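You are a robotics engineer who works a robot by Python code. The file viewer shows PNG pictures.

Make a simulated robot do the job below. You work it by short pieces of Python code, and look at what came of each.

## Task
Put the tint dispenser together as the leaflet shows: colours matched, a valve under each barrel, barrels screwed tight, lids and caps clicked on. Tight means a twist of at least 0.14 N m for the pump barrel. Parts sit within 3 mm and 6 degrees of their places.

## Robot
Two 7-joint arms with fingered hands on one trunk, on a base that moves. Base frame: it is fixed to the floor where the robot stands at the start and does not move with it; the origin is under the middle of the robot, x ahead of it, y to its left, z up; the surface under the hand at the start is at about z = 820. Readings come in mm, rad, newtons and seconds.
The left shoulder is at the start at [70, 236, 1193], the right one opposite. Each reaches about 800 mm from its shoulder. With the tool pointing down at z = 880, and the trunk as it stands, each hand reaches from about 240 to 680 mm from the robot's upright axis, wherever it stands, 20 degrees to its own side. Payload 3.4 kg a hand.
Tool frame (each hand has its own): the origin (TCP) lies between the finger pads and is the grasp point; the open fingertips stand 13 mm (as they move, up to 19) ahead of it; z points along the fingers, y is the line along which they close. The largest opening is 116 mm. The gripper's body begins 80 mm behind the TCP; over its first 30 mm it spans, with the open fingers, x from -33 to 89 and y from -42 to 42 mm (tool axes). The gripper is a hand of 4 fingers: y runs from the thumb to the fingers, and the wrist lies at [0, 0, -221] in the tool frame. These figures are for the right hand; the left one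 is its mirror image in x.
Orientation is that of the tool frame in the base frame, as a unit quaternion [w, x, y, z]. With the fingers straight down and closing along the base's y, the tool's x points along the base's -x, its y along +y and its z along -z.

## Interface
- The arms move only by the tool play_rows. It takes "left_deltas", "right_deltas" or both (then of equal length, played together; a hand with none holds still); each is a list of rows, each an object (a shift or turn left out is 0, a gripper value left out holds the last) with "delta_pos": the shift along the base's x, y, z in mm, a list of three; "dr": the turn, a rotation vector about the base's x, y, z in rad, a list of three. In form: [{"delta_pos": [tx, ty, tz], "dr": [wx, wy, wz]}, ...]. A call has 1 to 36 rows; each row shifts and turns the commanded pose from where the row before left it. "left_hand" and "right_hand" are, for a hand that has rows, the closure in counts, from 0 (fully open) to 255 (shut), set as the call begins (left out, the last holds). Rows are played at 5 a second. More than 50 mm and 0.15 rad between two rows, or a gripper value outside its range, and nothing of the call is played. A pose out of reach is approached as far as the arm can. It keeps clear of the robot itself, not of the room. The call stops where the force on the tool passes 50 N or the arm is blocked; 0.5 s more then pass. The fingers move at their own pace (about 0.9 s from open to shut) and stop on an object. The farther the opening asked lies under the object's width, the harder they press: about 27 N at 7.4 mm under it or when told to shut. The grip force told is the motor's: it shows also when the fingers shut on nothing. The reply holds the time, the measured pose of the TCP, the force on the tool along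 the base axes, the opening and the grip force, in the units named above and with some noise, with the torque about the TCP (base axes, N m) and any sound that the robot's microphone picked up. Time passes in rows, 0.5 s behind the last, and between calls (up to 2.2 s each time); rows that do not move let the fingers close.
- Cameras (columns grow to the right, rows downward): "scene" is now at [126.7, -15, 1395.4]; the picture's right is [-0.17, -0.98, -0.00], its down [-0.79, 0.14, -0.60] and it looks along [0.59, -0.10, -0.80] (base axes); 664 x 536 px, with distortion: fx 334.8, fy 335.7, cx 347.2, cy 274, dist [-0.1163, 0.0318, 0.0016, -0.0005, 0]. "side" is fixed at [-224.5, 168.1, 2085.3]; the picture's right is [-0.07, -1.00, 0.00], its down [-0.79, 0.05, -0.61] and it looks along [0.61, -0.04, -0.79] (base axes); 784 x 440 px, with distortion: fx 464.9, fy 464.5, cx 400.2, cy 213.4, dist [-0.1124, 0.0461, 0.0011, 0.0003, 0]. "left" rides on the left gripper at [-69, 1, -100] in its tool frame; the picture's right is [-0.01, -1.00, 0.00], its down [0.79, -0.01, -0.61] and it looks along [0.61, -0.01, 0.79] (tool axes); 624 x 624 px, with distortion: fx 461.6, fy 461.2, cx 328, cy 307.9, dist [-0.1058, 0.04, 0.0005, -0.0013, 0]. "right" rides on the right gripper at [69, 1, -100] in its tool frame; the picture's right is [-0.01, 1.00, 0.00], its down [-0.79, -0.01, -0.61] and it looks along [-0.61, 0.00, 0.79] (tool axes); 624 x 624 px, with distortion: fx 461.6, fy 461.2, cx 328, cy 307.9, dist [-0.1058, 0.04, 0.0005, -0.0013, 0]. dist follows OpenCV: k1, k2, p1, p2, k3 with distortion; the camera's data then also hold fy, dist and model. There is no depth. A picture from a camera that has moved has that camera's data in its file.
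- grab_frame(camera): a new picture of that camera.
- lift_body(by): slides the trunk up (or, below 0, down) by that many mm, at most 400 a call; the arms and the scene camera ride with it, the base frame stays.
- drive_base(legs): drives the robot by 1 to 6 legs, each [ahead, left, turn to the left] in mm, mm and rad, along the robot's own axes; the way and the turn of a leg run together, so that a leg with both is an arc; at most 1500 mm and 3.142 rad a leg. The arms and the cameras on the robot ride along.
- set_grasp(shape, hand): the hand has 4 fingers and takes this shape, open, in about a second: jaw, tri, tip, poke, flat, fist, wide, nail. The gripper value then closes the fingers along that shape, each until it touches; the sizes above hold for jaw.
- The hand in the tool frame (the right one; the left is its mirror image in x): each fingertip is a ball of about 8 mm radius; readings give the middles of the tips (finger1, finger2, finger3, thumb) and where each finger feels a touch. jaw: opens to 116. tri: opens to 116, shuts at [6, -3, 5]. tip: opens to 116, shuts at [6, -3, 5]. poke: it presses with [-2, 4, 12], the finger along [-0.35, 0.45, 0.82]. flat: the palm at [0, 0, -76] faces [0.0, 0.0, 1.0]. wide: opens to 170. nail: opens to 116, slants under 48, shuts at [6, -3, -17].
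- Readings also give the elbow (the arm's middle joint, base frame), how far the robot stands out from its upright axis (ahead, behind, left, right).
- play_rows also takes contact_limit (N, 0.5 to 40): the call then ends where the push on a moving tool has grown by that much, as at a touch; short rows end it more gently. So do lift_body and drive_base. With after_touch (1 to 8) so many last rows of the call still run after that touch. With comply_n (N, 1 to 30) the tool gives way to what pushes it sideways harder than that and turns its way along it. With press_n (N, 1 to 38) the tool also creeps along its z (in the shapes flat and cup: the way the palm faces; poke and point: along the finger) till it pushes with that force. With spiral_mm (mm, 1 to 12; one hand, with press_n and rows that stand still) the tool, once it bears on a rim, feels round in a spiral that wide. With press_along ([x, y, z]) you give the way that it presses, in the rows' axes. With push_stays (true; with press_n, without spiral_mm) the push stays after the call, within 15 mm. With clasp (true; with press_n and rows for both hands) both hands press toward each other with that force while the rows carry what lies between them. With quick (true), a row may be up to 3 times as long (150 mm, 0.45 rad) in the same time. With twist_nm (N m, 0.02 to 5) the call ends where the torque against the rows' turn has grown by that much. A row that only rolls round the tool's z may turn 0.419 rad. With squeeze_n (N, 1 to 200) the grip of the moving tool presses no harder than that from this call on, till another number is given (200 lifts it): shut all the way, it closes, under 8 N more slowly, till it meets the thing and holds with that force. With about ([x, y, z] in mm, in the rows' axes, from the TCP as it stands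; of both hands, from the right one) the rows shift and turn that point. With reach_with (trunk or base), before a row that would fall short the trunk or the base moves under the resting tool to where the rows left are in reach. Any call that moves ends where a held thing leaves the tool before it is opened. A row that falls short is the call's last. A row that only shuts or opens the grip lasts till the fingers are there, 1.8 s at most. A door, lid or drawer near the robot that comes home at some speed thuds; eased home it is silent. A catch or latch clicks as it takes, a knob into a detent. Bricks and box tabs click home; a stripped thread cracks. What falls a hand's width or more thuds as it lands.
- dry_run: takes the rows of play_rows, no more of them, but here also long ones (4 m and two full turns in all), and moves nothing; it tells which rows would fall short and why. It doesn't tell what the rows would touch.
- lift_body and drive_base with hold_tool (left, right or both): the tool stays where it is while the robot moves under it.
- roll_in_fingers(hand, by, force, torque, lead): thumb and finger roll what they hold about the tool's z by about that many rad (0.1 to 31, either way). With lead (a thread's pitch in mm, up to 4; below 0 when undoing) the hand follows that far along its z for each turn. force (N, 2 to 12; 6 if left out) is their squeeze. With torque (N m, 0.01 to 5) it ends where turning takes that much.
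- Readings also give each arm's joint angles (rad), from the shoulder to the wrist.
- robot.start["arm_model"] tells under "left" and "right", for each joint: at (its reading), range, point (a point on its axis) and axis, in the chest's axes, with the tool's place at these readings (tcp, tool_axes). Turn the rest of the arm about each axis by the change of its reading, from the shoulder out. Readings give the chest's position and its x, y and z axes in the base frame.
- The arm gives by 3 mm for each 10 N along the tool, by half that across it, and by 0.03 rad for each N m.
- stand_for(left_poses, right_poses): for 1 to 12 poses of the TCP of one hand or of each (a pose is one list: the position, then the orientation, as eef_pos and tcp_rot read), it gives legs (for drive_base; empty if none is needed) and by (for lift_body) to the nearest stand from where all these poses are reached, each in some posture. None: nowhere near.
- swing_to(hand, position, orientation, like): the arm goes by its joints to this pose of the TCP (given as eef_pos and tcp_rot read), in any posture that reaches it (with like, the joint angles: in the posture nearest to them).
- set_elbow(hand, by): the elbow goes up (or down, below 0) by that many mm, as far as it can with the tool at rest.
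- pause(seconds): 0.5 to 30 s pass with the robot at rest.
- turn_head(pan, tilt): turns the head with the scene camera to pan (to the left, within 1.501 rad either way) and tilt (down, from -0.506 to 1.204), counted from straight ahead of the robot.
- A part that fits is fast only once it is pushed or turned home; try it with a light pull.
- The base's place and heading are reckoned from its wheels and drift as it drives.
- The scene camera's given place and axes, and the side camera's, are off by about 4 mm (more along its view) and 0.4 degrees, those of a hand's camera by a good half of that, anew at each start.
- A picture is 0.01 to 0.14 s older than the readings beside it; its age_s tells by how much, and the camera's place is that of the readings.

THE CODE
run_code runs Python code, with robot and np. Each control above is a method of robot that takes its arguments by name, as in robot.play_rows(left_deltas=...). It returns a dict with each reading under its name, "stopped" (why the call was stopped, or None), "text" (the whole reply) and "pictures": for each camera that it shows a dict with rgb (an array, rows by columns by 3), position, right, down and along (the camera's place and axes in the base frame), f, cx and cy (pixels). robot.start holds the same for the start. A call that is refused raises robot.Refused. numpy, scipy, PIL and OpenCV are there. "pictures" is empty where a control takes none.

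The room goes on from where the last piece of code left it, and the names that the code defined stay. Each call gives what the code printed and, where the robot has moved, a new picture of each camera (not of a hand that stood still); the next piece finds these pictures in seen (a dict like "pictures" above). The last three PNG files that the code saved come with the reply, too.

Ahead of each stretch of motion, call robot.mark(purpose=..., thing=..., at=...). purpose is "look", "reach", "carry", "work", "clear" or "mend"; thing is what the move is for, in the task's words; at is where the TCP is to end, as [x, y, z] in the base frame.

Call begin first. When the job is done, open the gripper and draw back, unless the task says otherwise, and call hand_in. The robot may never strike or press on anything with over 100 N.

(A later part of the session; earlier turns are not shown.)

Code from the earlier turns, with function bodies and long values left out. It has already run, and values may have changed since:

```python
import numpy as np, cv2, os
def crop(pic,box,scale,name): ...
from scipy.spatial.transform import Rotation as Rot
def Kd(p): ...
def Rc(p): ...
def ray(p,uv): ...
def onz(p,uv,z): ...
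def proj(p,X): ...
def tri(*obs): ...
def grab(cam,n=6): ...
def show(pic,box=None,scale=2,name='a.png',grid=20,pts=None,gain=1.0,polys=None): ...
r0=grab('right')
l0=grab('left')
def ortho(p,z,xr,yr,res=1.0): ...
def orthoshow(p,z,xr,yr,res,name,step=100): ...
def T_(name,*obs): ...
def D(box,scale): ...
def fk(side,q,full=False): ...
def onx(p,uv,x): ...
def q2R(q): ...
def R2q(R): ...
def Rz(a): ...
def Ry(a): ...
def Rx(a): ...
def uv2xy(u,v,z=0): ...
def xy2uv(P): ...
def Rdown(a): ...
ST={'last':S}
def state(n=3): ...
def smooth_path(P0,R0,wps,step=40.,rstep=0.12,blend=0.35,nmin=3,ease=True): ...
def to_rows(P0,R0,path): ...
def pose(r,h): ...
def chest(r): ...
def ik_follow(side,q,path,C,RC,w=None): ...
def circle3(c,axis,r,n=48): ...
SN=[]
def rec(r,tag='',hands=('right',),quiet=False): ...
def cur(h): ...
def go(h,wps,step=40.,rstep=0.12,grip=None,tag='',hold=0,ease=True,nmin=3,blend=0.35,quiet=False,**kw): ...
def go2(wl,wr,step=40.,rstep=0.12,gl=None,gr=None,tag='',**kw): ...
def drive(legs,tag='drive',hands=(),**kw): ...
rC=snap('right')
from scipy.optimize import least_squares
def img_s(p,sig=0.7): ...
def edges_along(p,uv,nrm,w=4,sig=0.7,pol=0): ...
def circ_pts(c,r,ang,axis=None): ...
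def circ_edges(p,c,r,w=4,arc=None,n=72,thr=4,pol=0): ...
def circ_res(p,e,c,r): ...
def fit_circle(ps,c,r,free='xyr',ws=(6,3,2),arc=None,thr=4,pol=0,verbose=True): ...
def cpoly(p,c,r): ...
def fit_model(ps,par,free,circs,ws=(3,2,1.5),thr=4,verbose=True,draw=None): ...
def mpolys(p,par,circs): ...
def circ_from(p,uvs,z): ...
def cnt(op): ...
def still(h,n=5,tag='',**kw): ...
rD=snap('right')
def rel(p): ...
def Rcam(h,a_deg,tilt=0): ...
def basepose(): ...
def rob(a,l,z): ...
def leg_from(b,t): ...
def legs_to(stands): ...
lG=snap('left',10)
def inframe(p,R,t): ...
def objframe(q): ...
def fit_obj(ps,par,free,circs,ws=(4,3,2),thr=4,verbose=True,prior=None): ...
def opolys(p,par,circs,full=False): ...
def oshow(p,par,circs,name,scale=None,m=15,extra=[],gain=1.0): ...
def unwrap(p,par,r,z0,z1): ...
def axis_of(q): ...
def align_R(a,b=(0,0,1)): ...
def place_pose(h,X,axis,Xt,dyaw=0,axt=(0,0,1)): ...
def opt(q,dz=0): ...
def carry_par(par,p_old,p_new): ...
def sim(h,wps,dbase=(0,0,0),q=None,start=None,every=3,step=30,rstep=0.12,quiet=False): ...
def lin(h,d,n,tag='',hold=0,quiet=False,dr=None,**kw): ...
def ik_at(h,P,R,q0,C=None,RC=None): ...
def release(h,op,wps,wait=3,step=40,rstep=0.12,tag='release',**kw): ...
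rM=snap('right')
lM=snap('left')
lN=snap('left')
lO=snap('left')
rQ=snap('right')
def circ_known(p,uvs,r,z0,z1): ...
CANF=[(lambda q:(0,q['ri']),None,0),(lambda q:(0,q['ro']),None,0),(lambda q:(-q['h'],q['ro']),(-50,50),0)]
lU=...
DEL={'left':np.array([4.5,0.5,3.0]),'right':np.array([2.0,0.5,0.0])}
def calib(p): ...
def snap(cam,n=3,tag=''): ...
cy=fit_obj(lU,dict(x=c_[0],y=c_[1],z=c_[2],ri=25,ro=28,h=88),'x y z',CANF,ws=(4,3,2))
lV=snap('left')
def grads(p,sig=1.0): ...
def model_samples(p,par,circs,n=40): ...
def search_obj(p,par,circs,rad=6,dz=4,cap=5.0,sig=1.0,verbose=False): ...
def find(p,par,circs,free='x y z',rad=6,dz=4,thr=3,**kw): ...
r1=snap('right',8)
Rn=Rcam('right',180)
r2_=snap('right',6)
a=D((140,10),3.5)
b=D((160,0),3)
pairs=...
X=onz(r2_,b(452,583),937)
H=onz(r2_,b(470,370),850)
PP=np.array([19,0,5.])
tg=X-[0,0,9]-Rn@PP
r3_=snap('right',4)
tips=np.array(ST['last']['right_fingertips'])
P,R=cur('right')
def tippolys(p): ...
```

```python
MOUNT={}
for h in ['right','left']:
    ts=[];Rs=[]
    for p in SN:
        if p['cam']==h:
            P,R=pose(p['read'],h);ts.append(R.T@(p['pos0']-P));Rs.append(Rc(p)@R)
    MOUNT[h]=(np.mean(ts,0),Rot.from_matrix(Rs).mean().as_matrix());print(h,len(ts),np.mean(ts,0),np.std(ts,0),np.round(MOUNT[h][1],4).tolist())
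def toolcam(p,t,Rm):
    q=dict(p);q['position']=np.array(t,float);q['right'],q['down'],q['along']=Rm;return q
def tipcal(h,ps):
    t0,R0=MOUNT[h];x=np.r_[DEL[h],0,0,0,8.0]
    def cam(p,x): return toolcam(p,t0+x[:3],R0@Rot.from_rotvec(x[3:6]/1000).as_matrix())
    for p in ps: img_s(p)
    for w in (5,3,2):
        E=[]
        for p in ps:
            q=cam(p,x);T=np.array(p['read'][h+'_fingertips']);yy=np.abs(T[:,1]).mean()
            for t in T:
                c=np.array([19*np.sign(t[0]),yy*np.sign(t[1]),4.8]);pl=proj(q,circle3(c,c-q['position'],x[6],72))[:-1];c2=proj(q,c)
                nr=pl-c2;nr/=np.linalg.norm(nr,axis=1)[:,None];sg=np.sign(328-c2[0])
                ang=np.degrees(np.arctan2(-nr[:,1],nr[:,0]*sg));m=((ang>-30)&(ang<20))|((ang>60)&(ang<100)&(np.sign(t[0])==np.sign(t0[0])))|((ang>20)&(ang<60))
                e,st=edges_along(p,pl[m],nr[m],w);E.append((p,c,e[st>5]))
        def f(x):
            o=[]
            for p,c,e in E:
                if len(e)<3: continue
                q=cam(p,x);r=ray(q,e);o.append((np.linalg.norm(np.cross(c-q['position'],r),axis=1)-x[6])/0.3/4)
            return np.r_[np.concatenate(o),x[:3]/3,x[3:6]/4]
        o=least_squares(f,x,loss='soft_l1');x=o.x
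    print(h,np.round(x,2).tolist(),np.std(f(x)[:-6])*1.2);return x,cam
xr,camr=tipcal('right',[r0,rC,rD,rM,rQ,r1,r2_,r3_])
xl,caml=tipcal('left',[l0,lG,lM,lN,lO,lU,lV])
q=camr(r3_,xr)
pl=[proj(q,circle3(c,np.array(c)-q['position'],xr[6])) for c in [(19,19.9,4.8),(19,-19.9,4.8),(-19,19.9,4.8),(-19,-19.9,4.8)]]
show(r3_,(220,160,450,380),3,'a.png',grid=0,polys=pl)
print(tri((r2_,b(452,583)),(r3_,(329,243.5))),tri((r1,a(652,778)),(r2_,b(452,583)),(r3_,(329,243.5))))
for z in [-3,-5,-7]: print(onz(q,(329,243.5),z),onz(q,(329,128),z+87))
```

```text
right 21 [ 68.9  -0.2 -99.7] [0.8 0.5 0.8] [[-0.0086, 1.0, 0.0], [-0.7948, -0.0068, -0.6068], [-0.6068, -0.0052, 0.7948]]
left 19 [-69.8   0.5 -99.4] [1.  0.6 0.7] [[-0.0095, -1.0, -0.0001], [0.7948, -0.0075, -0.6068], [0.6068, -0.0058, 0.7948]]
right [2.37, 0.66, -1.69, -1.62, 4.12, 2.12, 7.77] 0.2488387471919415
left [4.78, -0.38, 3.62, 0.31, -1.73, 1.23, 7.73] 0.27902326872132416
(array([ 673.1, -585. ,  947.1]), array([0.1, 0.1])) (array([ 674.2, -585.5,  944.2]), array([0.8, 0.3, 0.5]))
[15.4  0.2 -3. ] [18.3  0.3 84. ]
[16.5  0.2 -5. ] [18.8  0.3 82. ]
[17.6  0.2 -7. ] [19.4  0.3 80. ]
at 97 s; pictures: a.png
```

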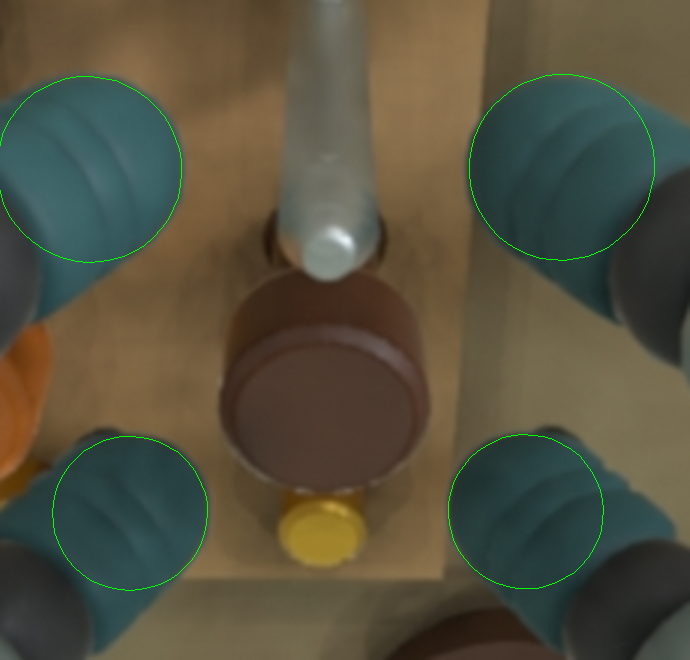

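```python
CAL={h:(MOUNT[h][0]+x[:3],MOUNT[h][1]@Rot.from_rotvec(x[3:6]/1000).as_matrix()) for h,x in [('right',xr),('left',xl)]}
def calib(p):
    h=p['cam']
    if h in CAL:
        if 'pos0' not in p: p['pos0']=np.array(p['position'],float)
        if 'R0' not in p: p['R0']=Rc(p)
        P,R=pose(p['read'],h);R2=p['R0'].T@MOUNT[h][1];P2=p['pos0']-R2@MOUNT[h][0]
        Pf=(P+P2)/2;Rf=Rot.from_matrix([R,R2]).mean().as_matrix();p['tool']=(Pf,Rf)
        p['position']=Pf+Rf@CAL[h][0];p['right'],p['down'],p['along']=CAL[h][1]@Rf.T
    return p
for p in SN: calib(p)
def cur(h):
    for p in SN[::-1][:6]:
        if p['cam']==h and p['read']['t']==ST['last']['t']: return p['tool'][0].copy(),p['tool'][1].copy()
    return pose(ST['last'],h)
def intool(p,X): P,R=p['tool'];return (np.array(X)-P)@R
still('right',4,'close',right_hand=255,squeeze_n=10);print(ST['last']['right_fingertips'])
r4=snap('right',3)
robot.mark(purpose='carry',thing='stirrer 1',at=[float(x) for x in uv2xy(430,605,1020)])
lin('right',[0,0,48],6,'lift')
r5=snap('right',6)
show(r4,(220,60,450,380),2,'a.png',grid=0)
```

```text
[close] t=98.6 stopped=None base=[134.7, -176.9, -0.134] chestz=1193.0
  right: pos=[694.9, -589.1, 932.4] z=[0.006, -0.002, -1.0] yawT=180.2 F=[0.0, 0.0, 0.5] T=[-0.01, 0.0, -0.03] open=2.5 grip=9.9 q=[1.52, 0.67, -1.607, 0.922, -1.562, 1.485, 1.82] elb=[389.4, -596.6, 1180.3]
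   * left_mean force: [0.07, -0.1, 0.0]
   * right_mean force: [0.01, 0.12, -0.03]
   * right_touch: [[17.3, 4.7, 3.6], -, -, [17.9, -3.1, 4.7]]
   * right joints allow a turn about the tool's z of: [1.222, -4.712]
[[19.3, 10.4, 3.7], [-19.1, 5.8, 2.6], [-18.4, -5.3, 3.1], [19.0, -8.0, 4.3]]
[lift] t=100.4 stopped=None base=[134.7, -176.9, -0.134] chestz=1193.0
  right: pos=[696.6, -588.5, 979.7] z=[0.006, -0.002, -1.0] yawT=180.1 F=[0.0, -0.3, -0.3] T=[0.02, 0.01, 0.02] open=2.5 grip=10.1 q=[1.6, 0.672, -1.588, 0.925, -1.555, 1.578, 1.822] elb=[387.3, -596.0, 1196.7]
   * right_touch: [[18.2, 5.5, 3.8], -, -, [18.8, -3.4, 3.9]]
   * right joints allow a turn about the tool's z of: [1.047, -4.712]
at 100 s; pictures: scene, right, side, a.png
```

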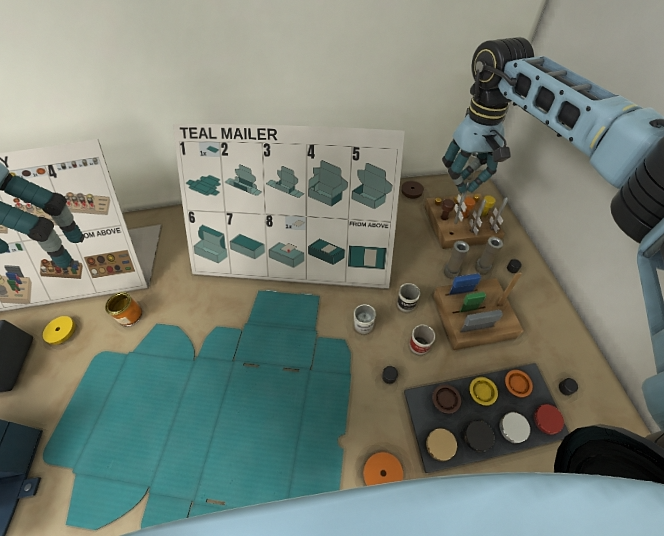

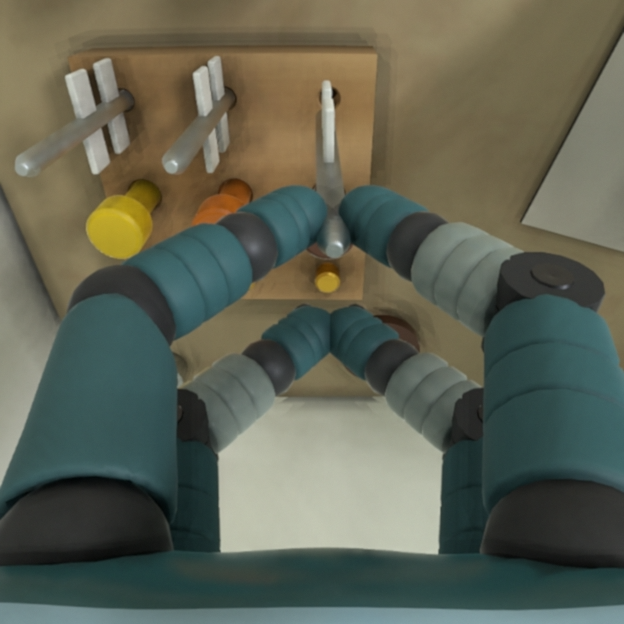

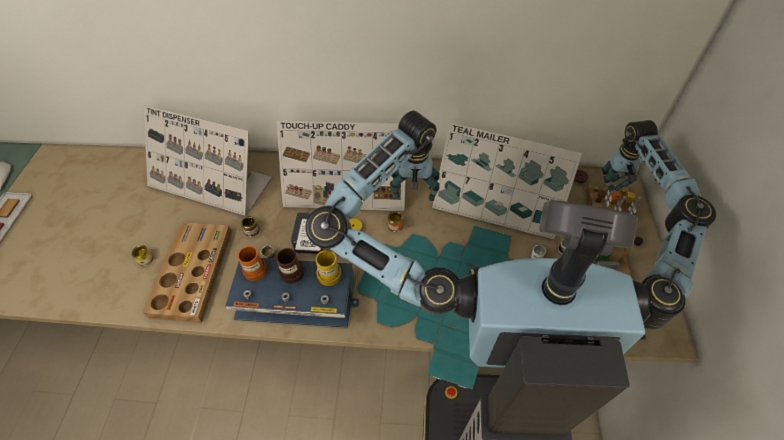

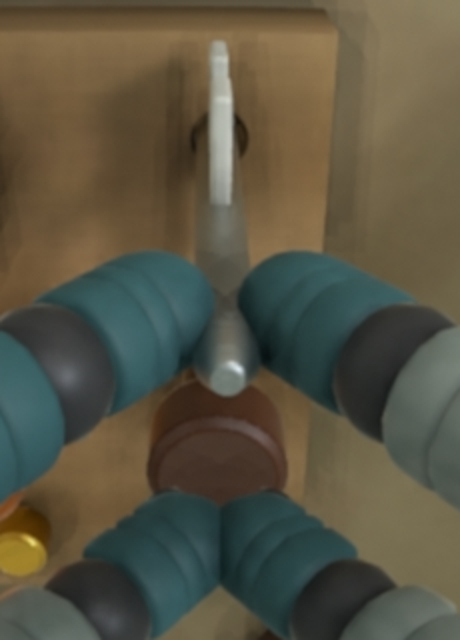

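```python
sc5=snap('scene',8)
show(r5,(295,70,365,265),6,'a.png',grid=10)
show(r4,(295,70,365,265),6,'b.png',grid=10)
show(sc5,(435,165,505,250),10,'c.png',grid=10)
```

```text
at 100 s; pictures: a.png, b.png, c.png
```

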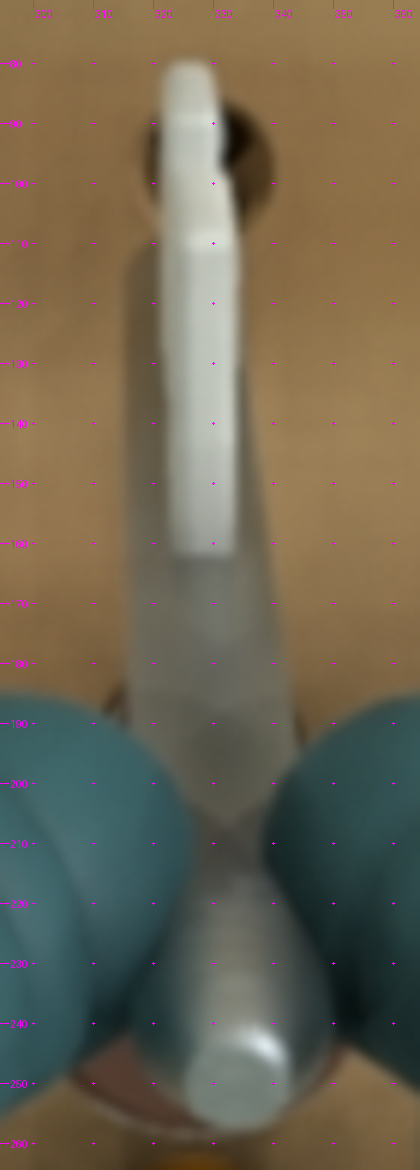

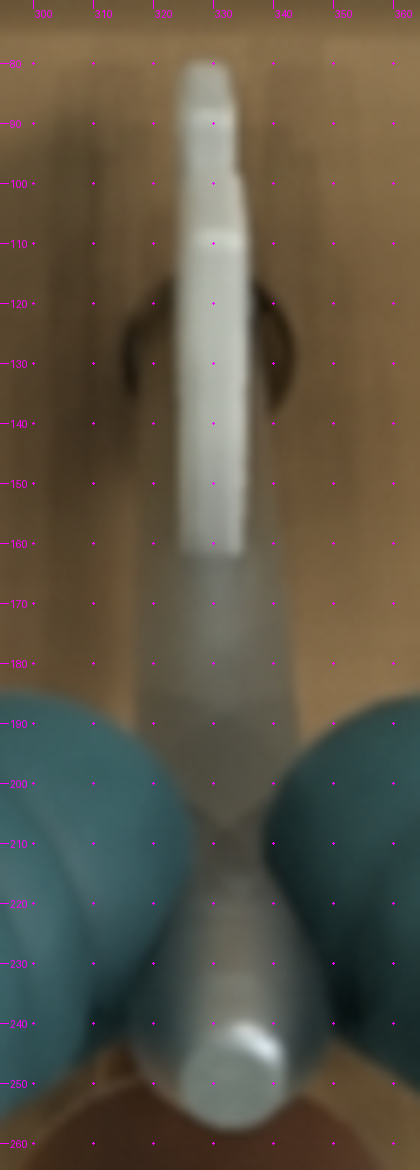

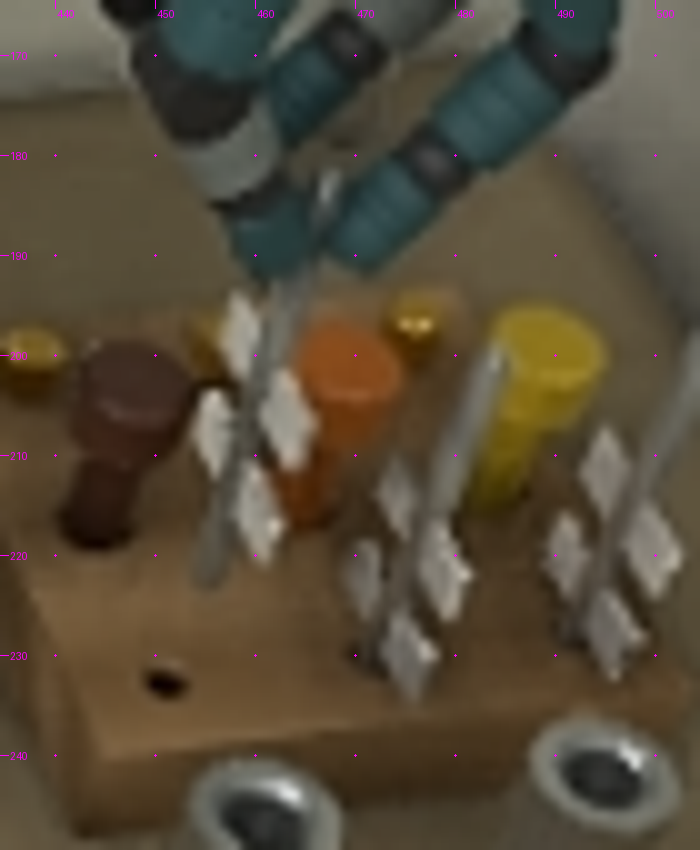

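```python
def z_on_vertical(p,uv,xy):
    r=ray(p,uv);o=np.array(p['position']);t=((np.array(xy[:2])-o[:2])@r[:2])/(r[:2]@r[:2]);X=o+r*t;return X[2],np.linalg.norm(X[:2]-xy[:2])
Hs=onz(sc5,(451,232.7),850)
print('scene',z_on_vertical(sc5,(467.6,181.8),Hs),z_on_vertical(sc5,(455.2,222.3),Hs))
show(lU,(280,95,385,175),9,'a.png',grid=10,gain=1.8)
show(rC,(280,120,385,190),9,'b.png',grid=10,gain=1.8)
cyU=find(lU,cy,CANF)
for uv in [(329,119),(329,128)]: print(z_on_vertical(lU,uv,opt(cyU)))
```

```text
scene (np.float64(992.250529276553), np.float64(1.429476006779328)) (np.float64(883.3612809168845), np.float64(1.2310143010734986))
{'x': 669.5, 'y': 511.85, 'z': 906.7, 'ri': 25.0, 'ro': 28.0, 'h': 88.0} n 143 inl 104 med 0.35
(np.float64(833.8935565161656), np.float64(0.3853339147044687))
(np.float64(848.7564176988847), np.float64(0.4067522401672164))
at 100 s; pictures: a.png, b.png
```

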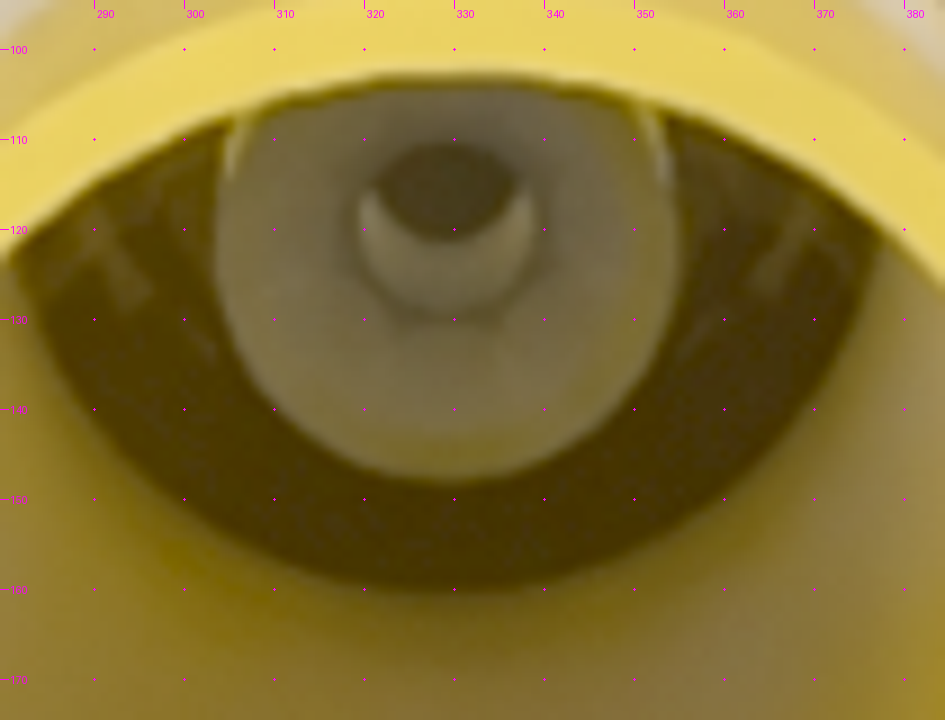

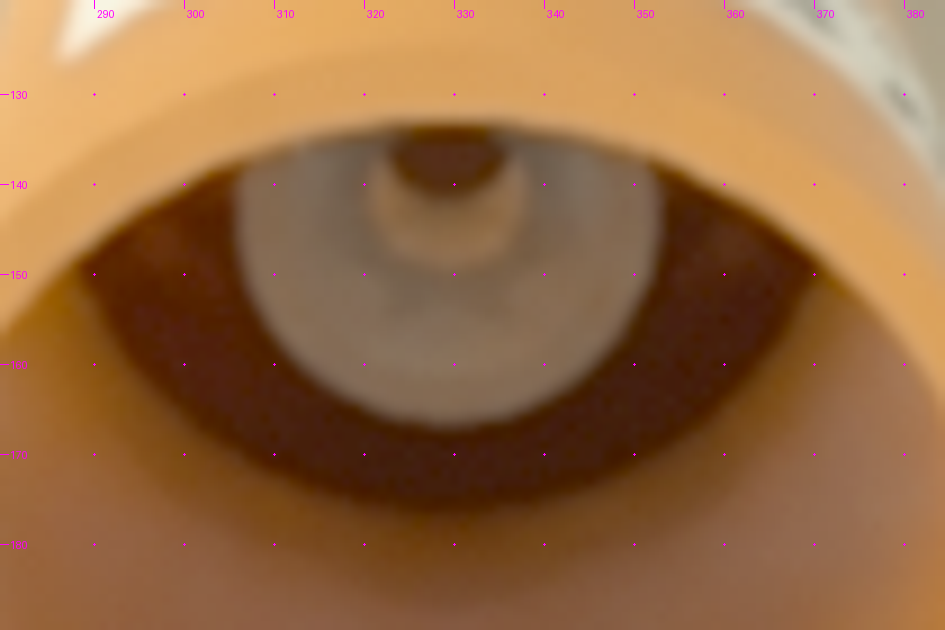

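```python
def to_disp(ut,vt,z=1120,rel_=(480,-170),pre=None,cam=180):
    P,R=cur('right');Rn=Rcam('right',cam)
    w=(pre or [])+[(P+uv2xy(-25,0,0)+[0,0,max(1060,z-60)-P[2]],Rn),(rob(rel_[0]+5,rel_[1]-90,z-5),Rn),(rob(*rel_,z),Rn)]
    go('right',w,step=45,tag='travel pose',quiet=True)
    return drive(legs_to([(ut-rel_[0]+19,vt-rel_[1],0)]),hands=('right',))
to_disp(411,605)
r6=snap('right',4)
print(ST['last']['right_fingertips'])
CANR=[(lambda q:(0,q['ri']),None,0),(lambda q:(0,q['ro']),None,0)]
co=find(r6,dict(x=487.6,y=544.4,z=998,ri=25,ro=28,h=88),CANR,rad=22,dz=2)
oshow(r6,co,CANR,'a.png',scale=4,m=40)
```

```text
[drive] t=107.7 stopped=None base=[47.7, 777.6, -0.13] chestz=1190.3
  right: pos=[498.0, 546.1, 1120.7] z=[-0.004, 0.0, -1.0] yawT=180.5 F=[0.5, 0.6, -0.7] T=[-0.02, -0.02, 0.0] open=2.3 grip=10.4 q=[1.859, 0.724, -1.477, 1.641, -1.326, 1.834, 2.531] elb=[279.2, 345.6, 1258.4]
   * right_touch: [[17.3, 5.6, 3.6], -, -, [17.8, -2.6, 4.1]]
[[19.3, 10.4, 3.7], [-19.1, 5.8, 2.6], [-18.4, -5.3, 3.1], [19.0, -8.0, 4.3]]
{'x': 483.71, 'y': 535.63, 'z': 1000.35, 'ri': 25.0, 'ro': 28.0, 'h': 88.0} n 90 inl 82 med 0.25
at 108 s; pictures: scene, right, left, side, a.png
```

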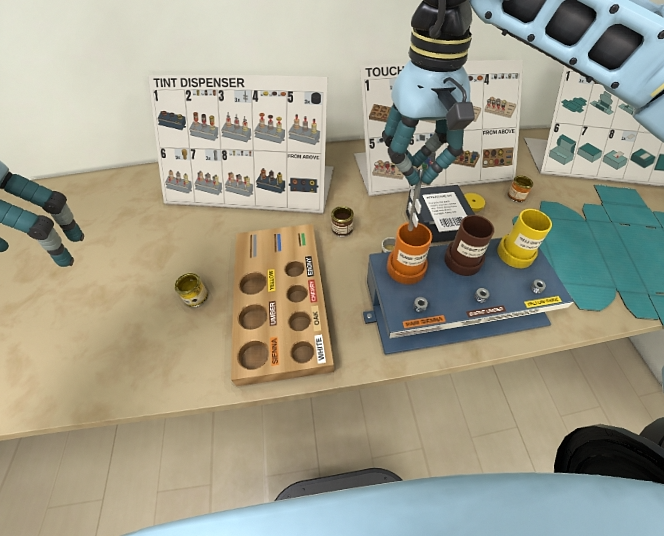

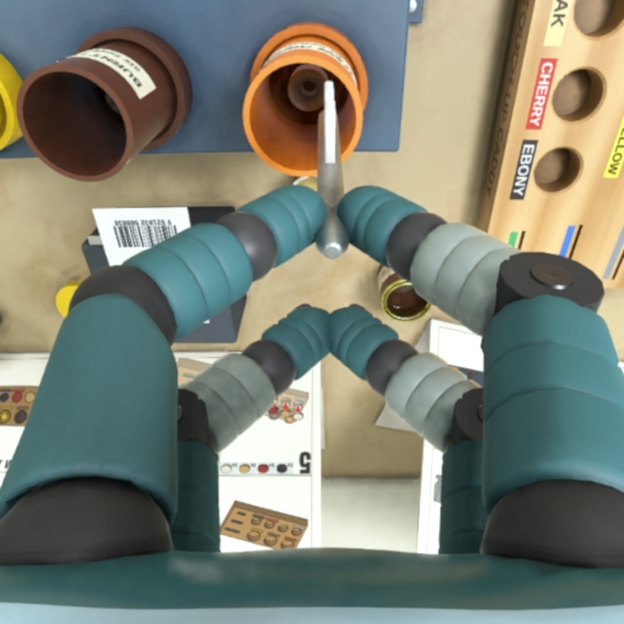

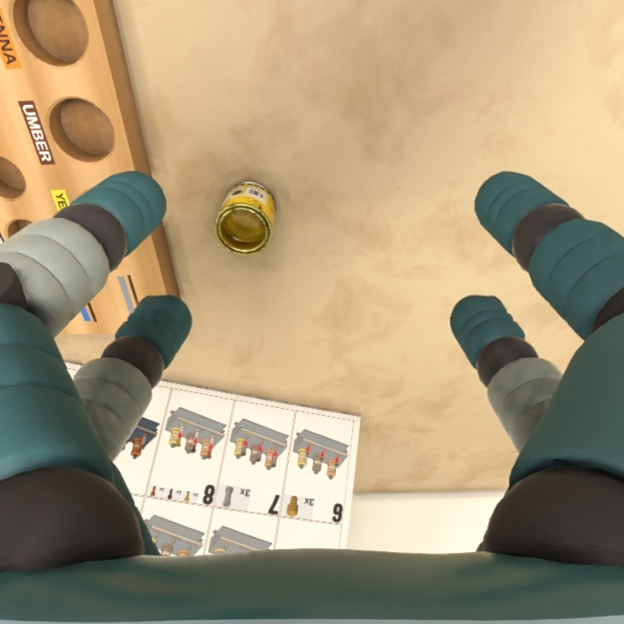

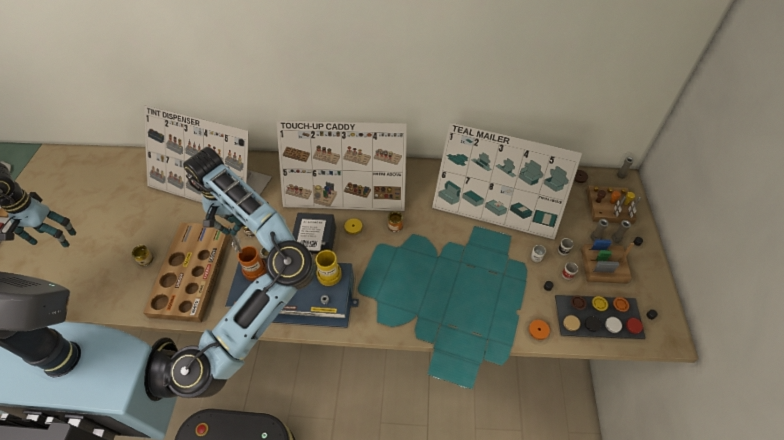

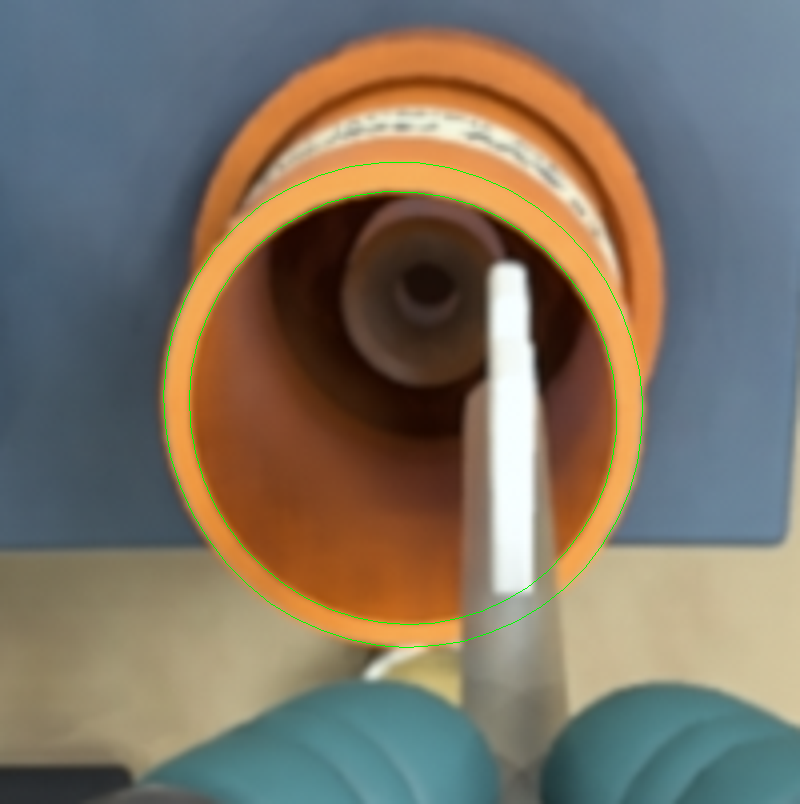

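```python
def tcam(p): return toolcam(p,*CAL[p['cam']])
def row_center(p,row,c0,hw=12,half=2):
    I=img_s(p,0.7)[row-half:row+half+1].mean(0);g=np.linalg.norm(np.gradient(I,axis=0),axis=1);c0=int(round(c0))
    def pk(a,b):
        i=a+np.argmax(g[a:b]);w=np.clip(g[i-2:i+3]-0.5*g[i],0,None);return (w*np.arange(i-2,i+3)).sum()/w.sum()
    l=pk(c0-hw,c0);r=pk(c0+1,c0+hw+1);return (l+r)/2,r-l
def rod_tool(p,top_uv=None):
    q=tcam(p)
    c1,w1=row_center(p,178,329,20);c2,w2=row_center(p,85,328,11)
    y1=onz(q,(c1,178),30)[1];y2=onz(q,(c2,85),75)[1]
    print('rod cols',round(c1,1),round(w1,1),round(c2,1),round(w2,1),'y',round(y1,2),round(y2,2))
    return y1,y2
y1,y2=rod_tool(r6)
q=tcam(r6);top=onz(q,(333.5,250),-8);print(top)
bot=np.array([19.3,y1+(y1-top[1])*72/38*0.7+(y2-y1)*0.3,102]);bot[1]=top[1]+(y2-top[1])*110/83;print(bot)
def rod_world(p,top,bot):
    P,R=p['tool'];T=P+R@top;B=P+R@bot;return T,B,(T-B)/np.linalg.norm(T-B)
T,B,ax=rod_world(r6,top,bot)
Pn,Rn2=place_pose('right',B,ax,[co['x'],co['y'],990])
robot.mark(purpose='carry',thing='stirrer 1',at=[float(Pn[0]),float(Pn[1]),1017.])
go('right',[(Pn+[0,0,18],Rn2),(Pn,Rn2)],step=15,tag='mouth')
r7=snap('right',4)
co=find(r7,co,CANR,rad=6,dz=2)
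rod_tool(r7)
T,B,ax=rod_world(r7,top,bot);print(T,B)
oshow(r7,co,CANR,'a.png',scale=4,m=20)
```

```text
rod cols 329.5 25.8 328.5 9.1 y 0.42 0.24
[16.5  1.3 -8. ]
[ 19.3  -0.1 102. ]
[mouth] t=109.3 stopped=None base=[47.7, 777.2, -0.132] chestz=1190.7
  right: pos=[500.3, 529.0, 1093.3] z=[0.025, 0.008, -1.0] yawT=180.4 F=[0.6, -0.8, -0.3] T=[-0.02, 0.01, 0.01] open=2.2 grip=9.8 q=[1.81, 0.794, -1.494, 1.709, -1.381, 1.765, 2.51] elb=[269.2, 333.1, 1242.5]
   * right_touch: [[17.0, 5.2, 3.9], -, -, [17.9, -3.8, 4.0]]
   * right joints allow a turn about the tool's z of: [0.524, -5.411]
{'x': 484.41, 'y': 534.88, 'z': 1000.74, 'ri': 25.0, 'ro': 28.0, 'h': 88.0} n 89 inl 87 med 0.19
rod cols 329.7 25.8 328.4 9.1 y 0.49 0.2
[ 484.5  533.  1100.6] [484.4 533.  990.6]
at 109 s; pictures: scene, right, side, a.png
```

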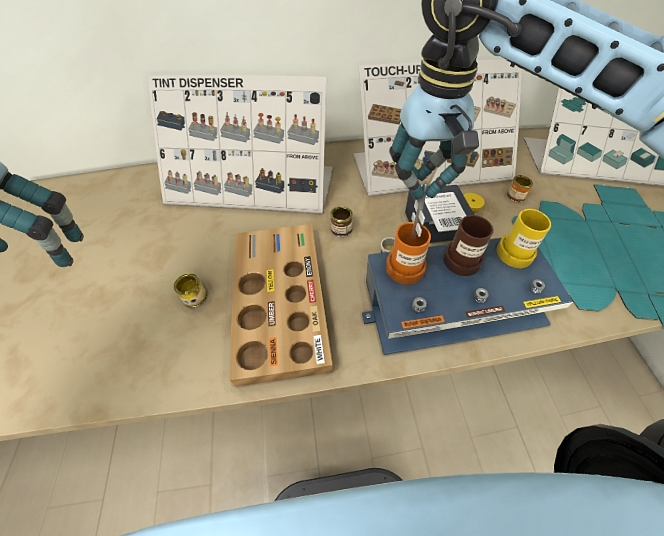

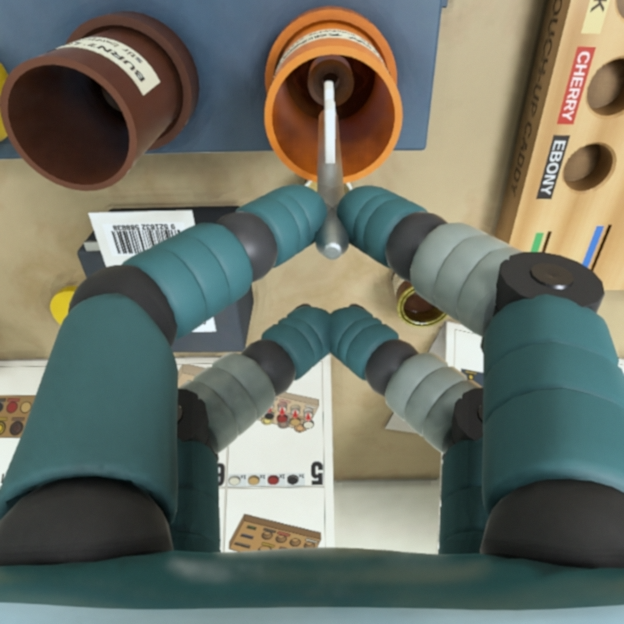

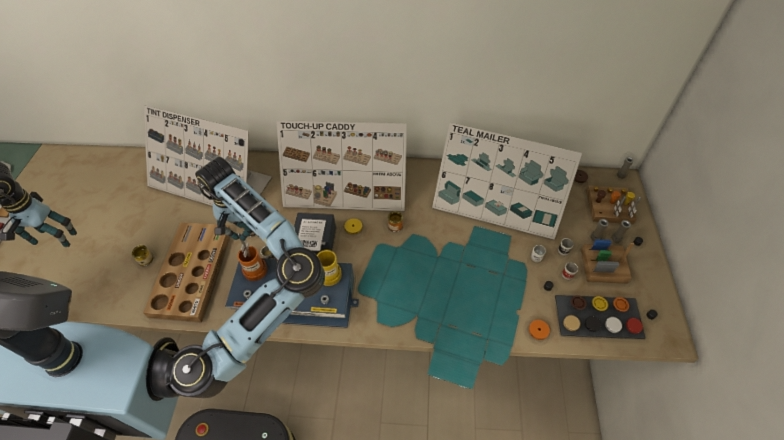

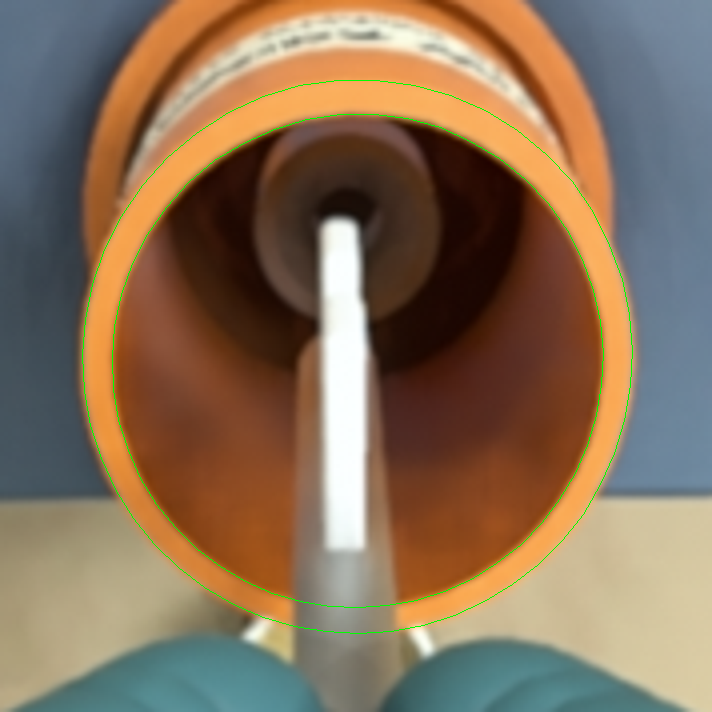

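```python
e=np.array([co['x'],co['y']])-B[:2]
def descend(h,e,dz1,dz2,limit,step=5,tag='insert',**kw):
    n2=max(2,int(np.ceil(dz2/step)))
    rows=[{'delta_pos':[float(e[0])/2,float(e[1])/2,-float(dz1)/2]}]*2+[{'delta_pos':[0,0,-float(dz2)/n2]}]*n2
    return rec(robot.play_rows(**{h+'_deltas':rows},contact_limit=limit,**kw),tag,(h,))
descend('right',e,8,B[2]-8-(co['z']-85)+4,4)
r8=snap('right',4)
co8=find(r8,co,CANR,rad=4,dz=2)
T,B,ax=rod_world(r8,top,bot);print(T,B)
rod_tool(r8)
```

```text
[insert] t=113.5 stopped=stopped in row 17 (right hand): the force on the tool changed by as much as was asked; the commanded pose now lies on the row's line, as far along as the tool got base=[47.7, 777.2, -0.132] chestz=1190.7
  right: pos=[500.8, 532.0, 1019.1] z=[0.025, 0.008, -1.0] yawT=180.4 F=[-0.2, -0.9, 0.0] T=[-0.01, 0.04, -0.02] open=1.6 grip=9.4 q=[1.684, 0.829, -1.552, 1.784, -1.489, 1.627, 2.529] elb=[266.3, 326.4, 1213.1]
   * right joints allow a turn about the tool's z of: [0.349, -5.411]
   * stopped in row 17 (right hand): the force on the tool changed by as much as was asked; the commanded pose now lies on the row's line, as far along as the tool got
{'x': 484.7, 'y': 534.83, 'z': 1000.33, 'ri': 25.0, 'ro': 28.0, 'h': 88.0} n 75 inl 63 med 0.26
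[ 484.5  535.1 1027.1] [484.3 535.1 917. ]
rod cols 327.5 8.9 326.1 14.2 y -0.18 -0.62
at 113 s; pictures: scene, right, side
```

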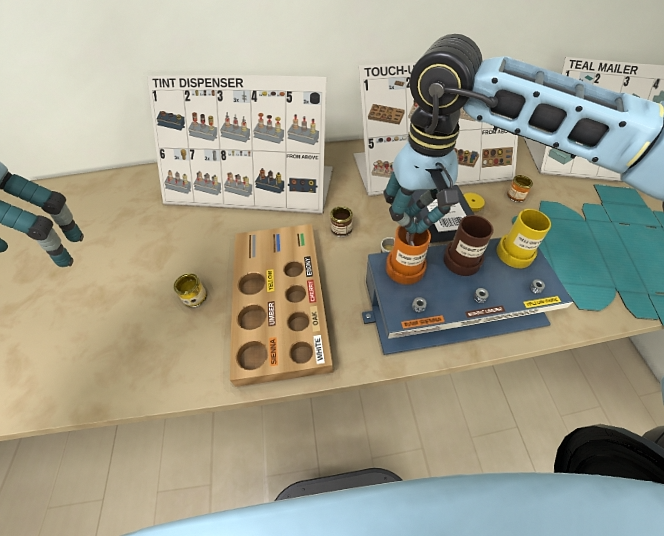

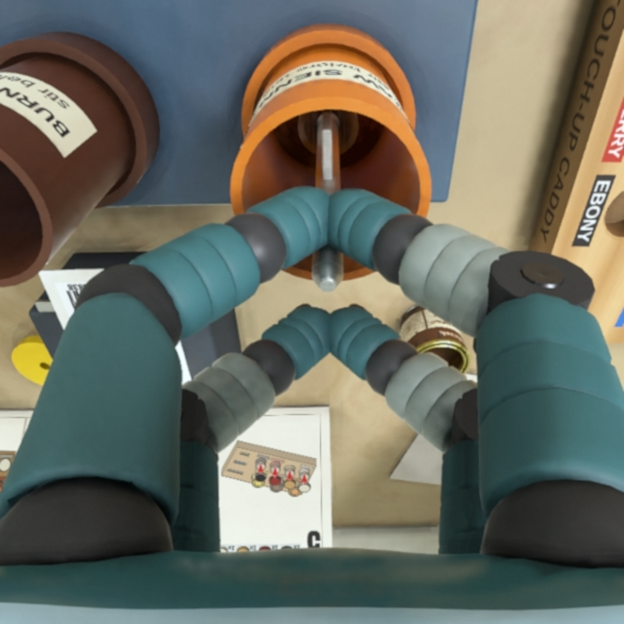

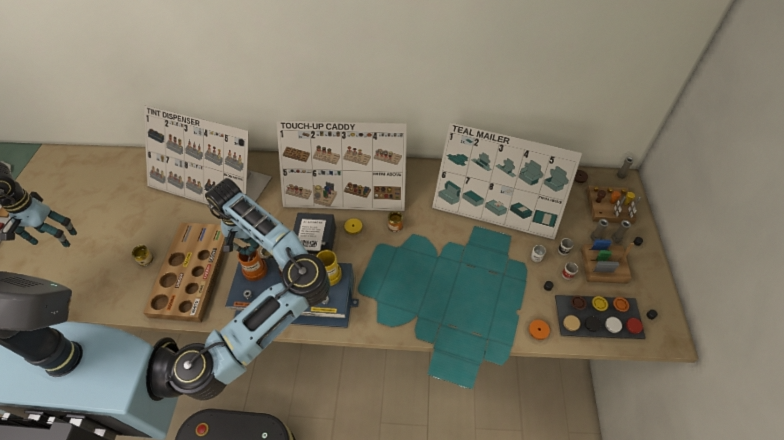

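```python
P,R=cur('right')
robot.mark(purpose='clear',thing='stirrer 1',at=[float(x) for x in rob(480,-170,1120)])
release('right',26,[(P+[0,0,35],R),(P+[0,0,65],Rcam('right',180))],wait=2,step=30)
r9=snap('right',6);sc9=snap('scene',6)
co9=find(r9,co,CANR,rad=4,dz=2)
oshow(r9,co9,CANR,'a.png',scale=5,m=25,gain=1.4)
show(sc9,(375,200,455,290),8,'b.png',grid=10)
```

```text
[release] t=116.1 stopped=None base=[47.7, 777.2, -0.132] chestz=1190.7
  right: pos=[501.2, 531.5, 1082.6] z=[0.006, -0.0, -1.0] yawT=180.0 F=[0.0, -0.5, 0.1] T=[-0.03, 0.0, -0.02] open=27.2 grip=0.0 q=[1.782, 0.778, -1.485, 1.7, -1.396, 1.773, 2.524] elb=[271.9, 334.9, 1238.7]
   * right joints allow a turn about the tool's z of: [0.524, -5.411]
{'x': 485.0, 'y': 535.17, 'z': 999.56, 'ri': 25.0, 'ro': 28.0, 'h': 88.0} n 93 inl 91 med 0.22
at 116 s; pictures: scene, right, side, a.png, b.png
```

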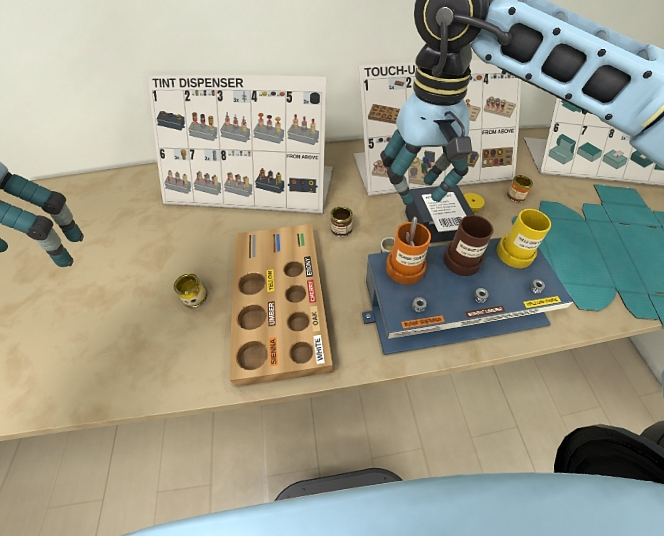

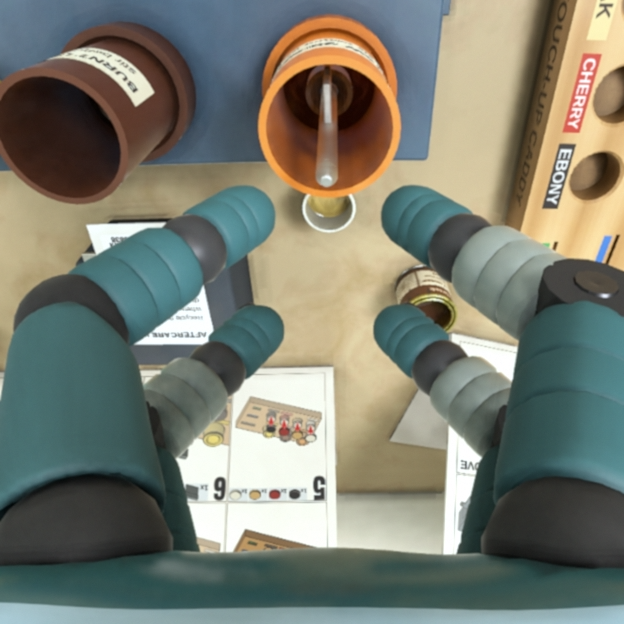

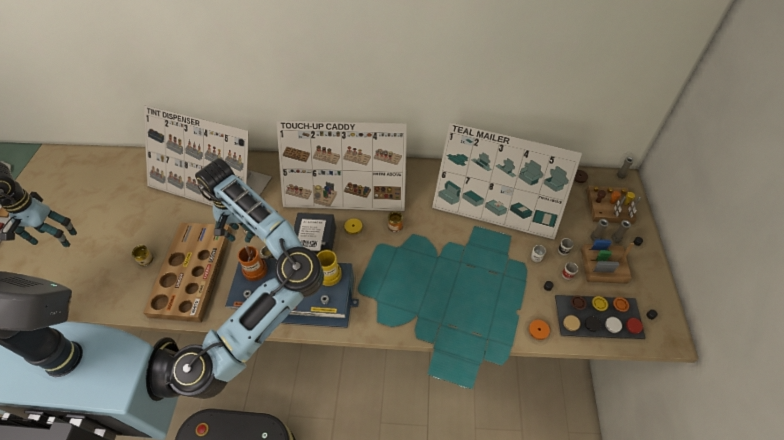

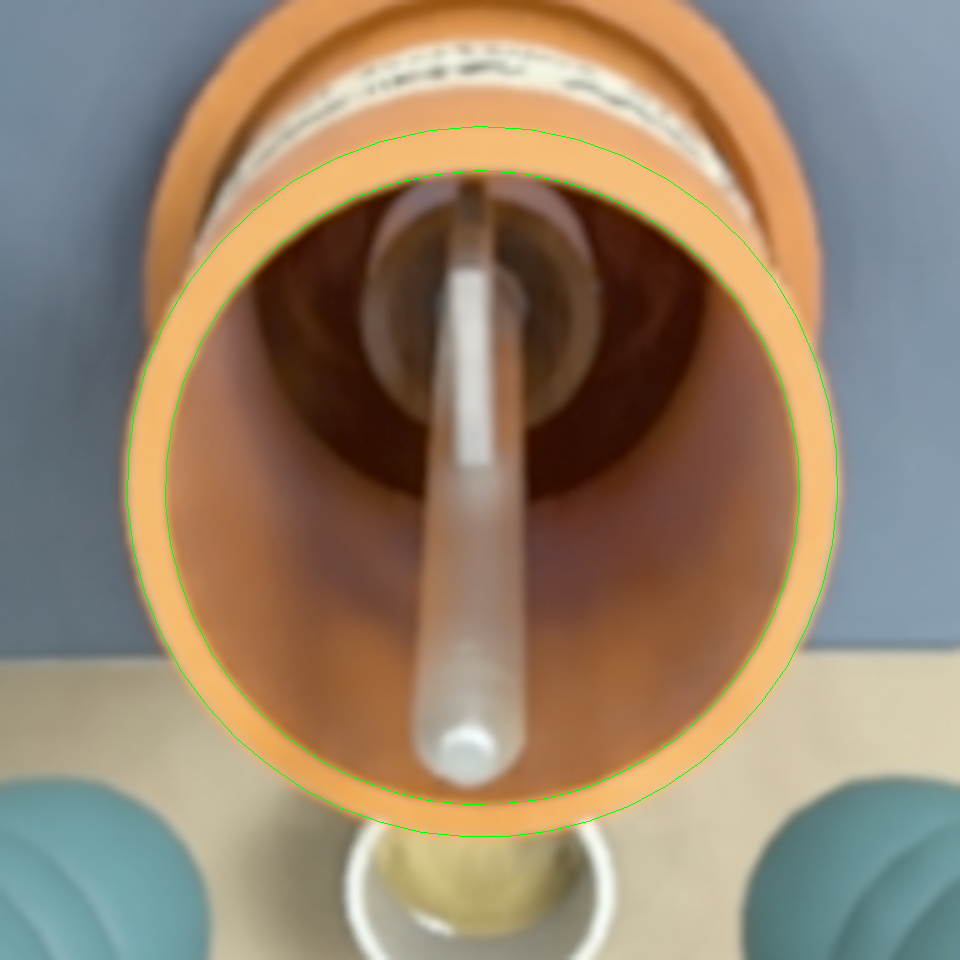

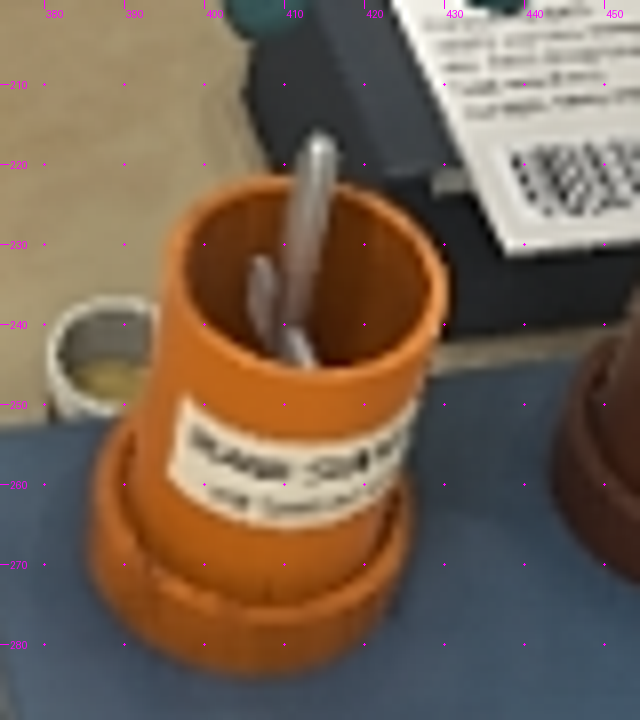

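```python
cs=find(sc9,co9,CANR,'x y',rad=25)
off=opt(co9)-opt(cs);q=dict(sc9);q['position']=sc9['position']+off
X,res=tri((r9,(326.6,180.5)),(q,(414.3,217.2)));print(off,xy2uv(X-opt(co9)),res)
X,res=tri((r9,(326.6,180.5)),(r8,(327,283)));print(xy2uv(X-opt(co9)),res)
for z in [22,25,28]: print(xy2uv(onz(r9,(326.6,180.5),co9['z']+z)-opt(co9)))
```

```text
{'x': 497.93, 'y': 532.97, 'z': 999.56, 'ri': 25.0, 'ro': 28.0, 'h': 88.0} n 91 inl 43 med 0.72
[-12.9   2.2   0. ] [ 9.9 -0.7 26.4] [0.4 0.4]
[ 9.4 -1.3 26.9] [0.3 0.3]
[11.4 -1.  22. ]
[10.2 -1.  25. ]
[ 9. -1. 28.]
at 116 s; pictures: none, as the robot has not moved
```

```python
RN=Rcam('right',180);PP=np.array([19,0,5.])
def to_rack(u0,v0,hd=0,z=1110,rel_=(480,-170),pre=None):
    go('right',(pre or [])+[(rob(*rel_,z),Rcam('right',180))],step=40,tag='travel pose',quiet=True)
    return drive(legs_to([(u0,v0,hd)]),hands=())
def reach(X,up,R=None,grip=None,tag='hover',via=True):
    R=RN if R is None else R;tg=np.array(X)-R@PP+[0,0,up];P,_=cur('right');u=xy2uv(P);t=xy2uv(tg)
    w=[(uv2xy(min(u[0]+15,t[0]),min(u[1],t[1]+40),max(tg[2]+50,u[2]-30)),R)] if via else []
    return go('right',w+[(tg+[0,0,20],R),(tg,R)],step=40,grip=grip,tag=tag)
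A2=uv2xy(749,-540.5,940)
robot.mark(purpose='reach',thing='stirrer 2',at=[float(x) for x in A2-RN@PP])
to_rack(185,-170)
reach(A2,45,grip=cnt(26))
ra=snap('right',4)
show(ra,(230,60,430,300),4,'a.png',grid=10,pts=proj(ra,[A2,A2-[0,0,90]]))
```

```text
[drive] t=122.6 stopped=None base=[167.3, -205.1, -0.133] chestz=1190.0
[hover] t=125.8 stopped=None base=[167.3, -205.1, -0.133] chestz=1190.0
  right: pos=[689.7, -637.5, 990.0] z=[0.004, -0.0, -1.0] yawT=180.2 F=[-0.5, -0.2, 0.2] T=[0.01, 0.02, -0.01] open=27.6 grip=0.0 q=[1.593, 0.853, -1.532, 1.152, -1.583, 1.623, 1.868] elb=[383.6, -658.4, 1194.6]
   * right joints allow a turn about the tool's z of: [1.047, -4.712]
at 126 s; pictures: scene, right, left, side, a.png
```

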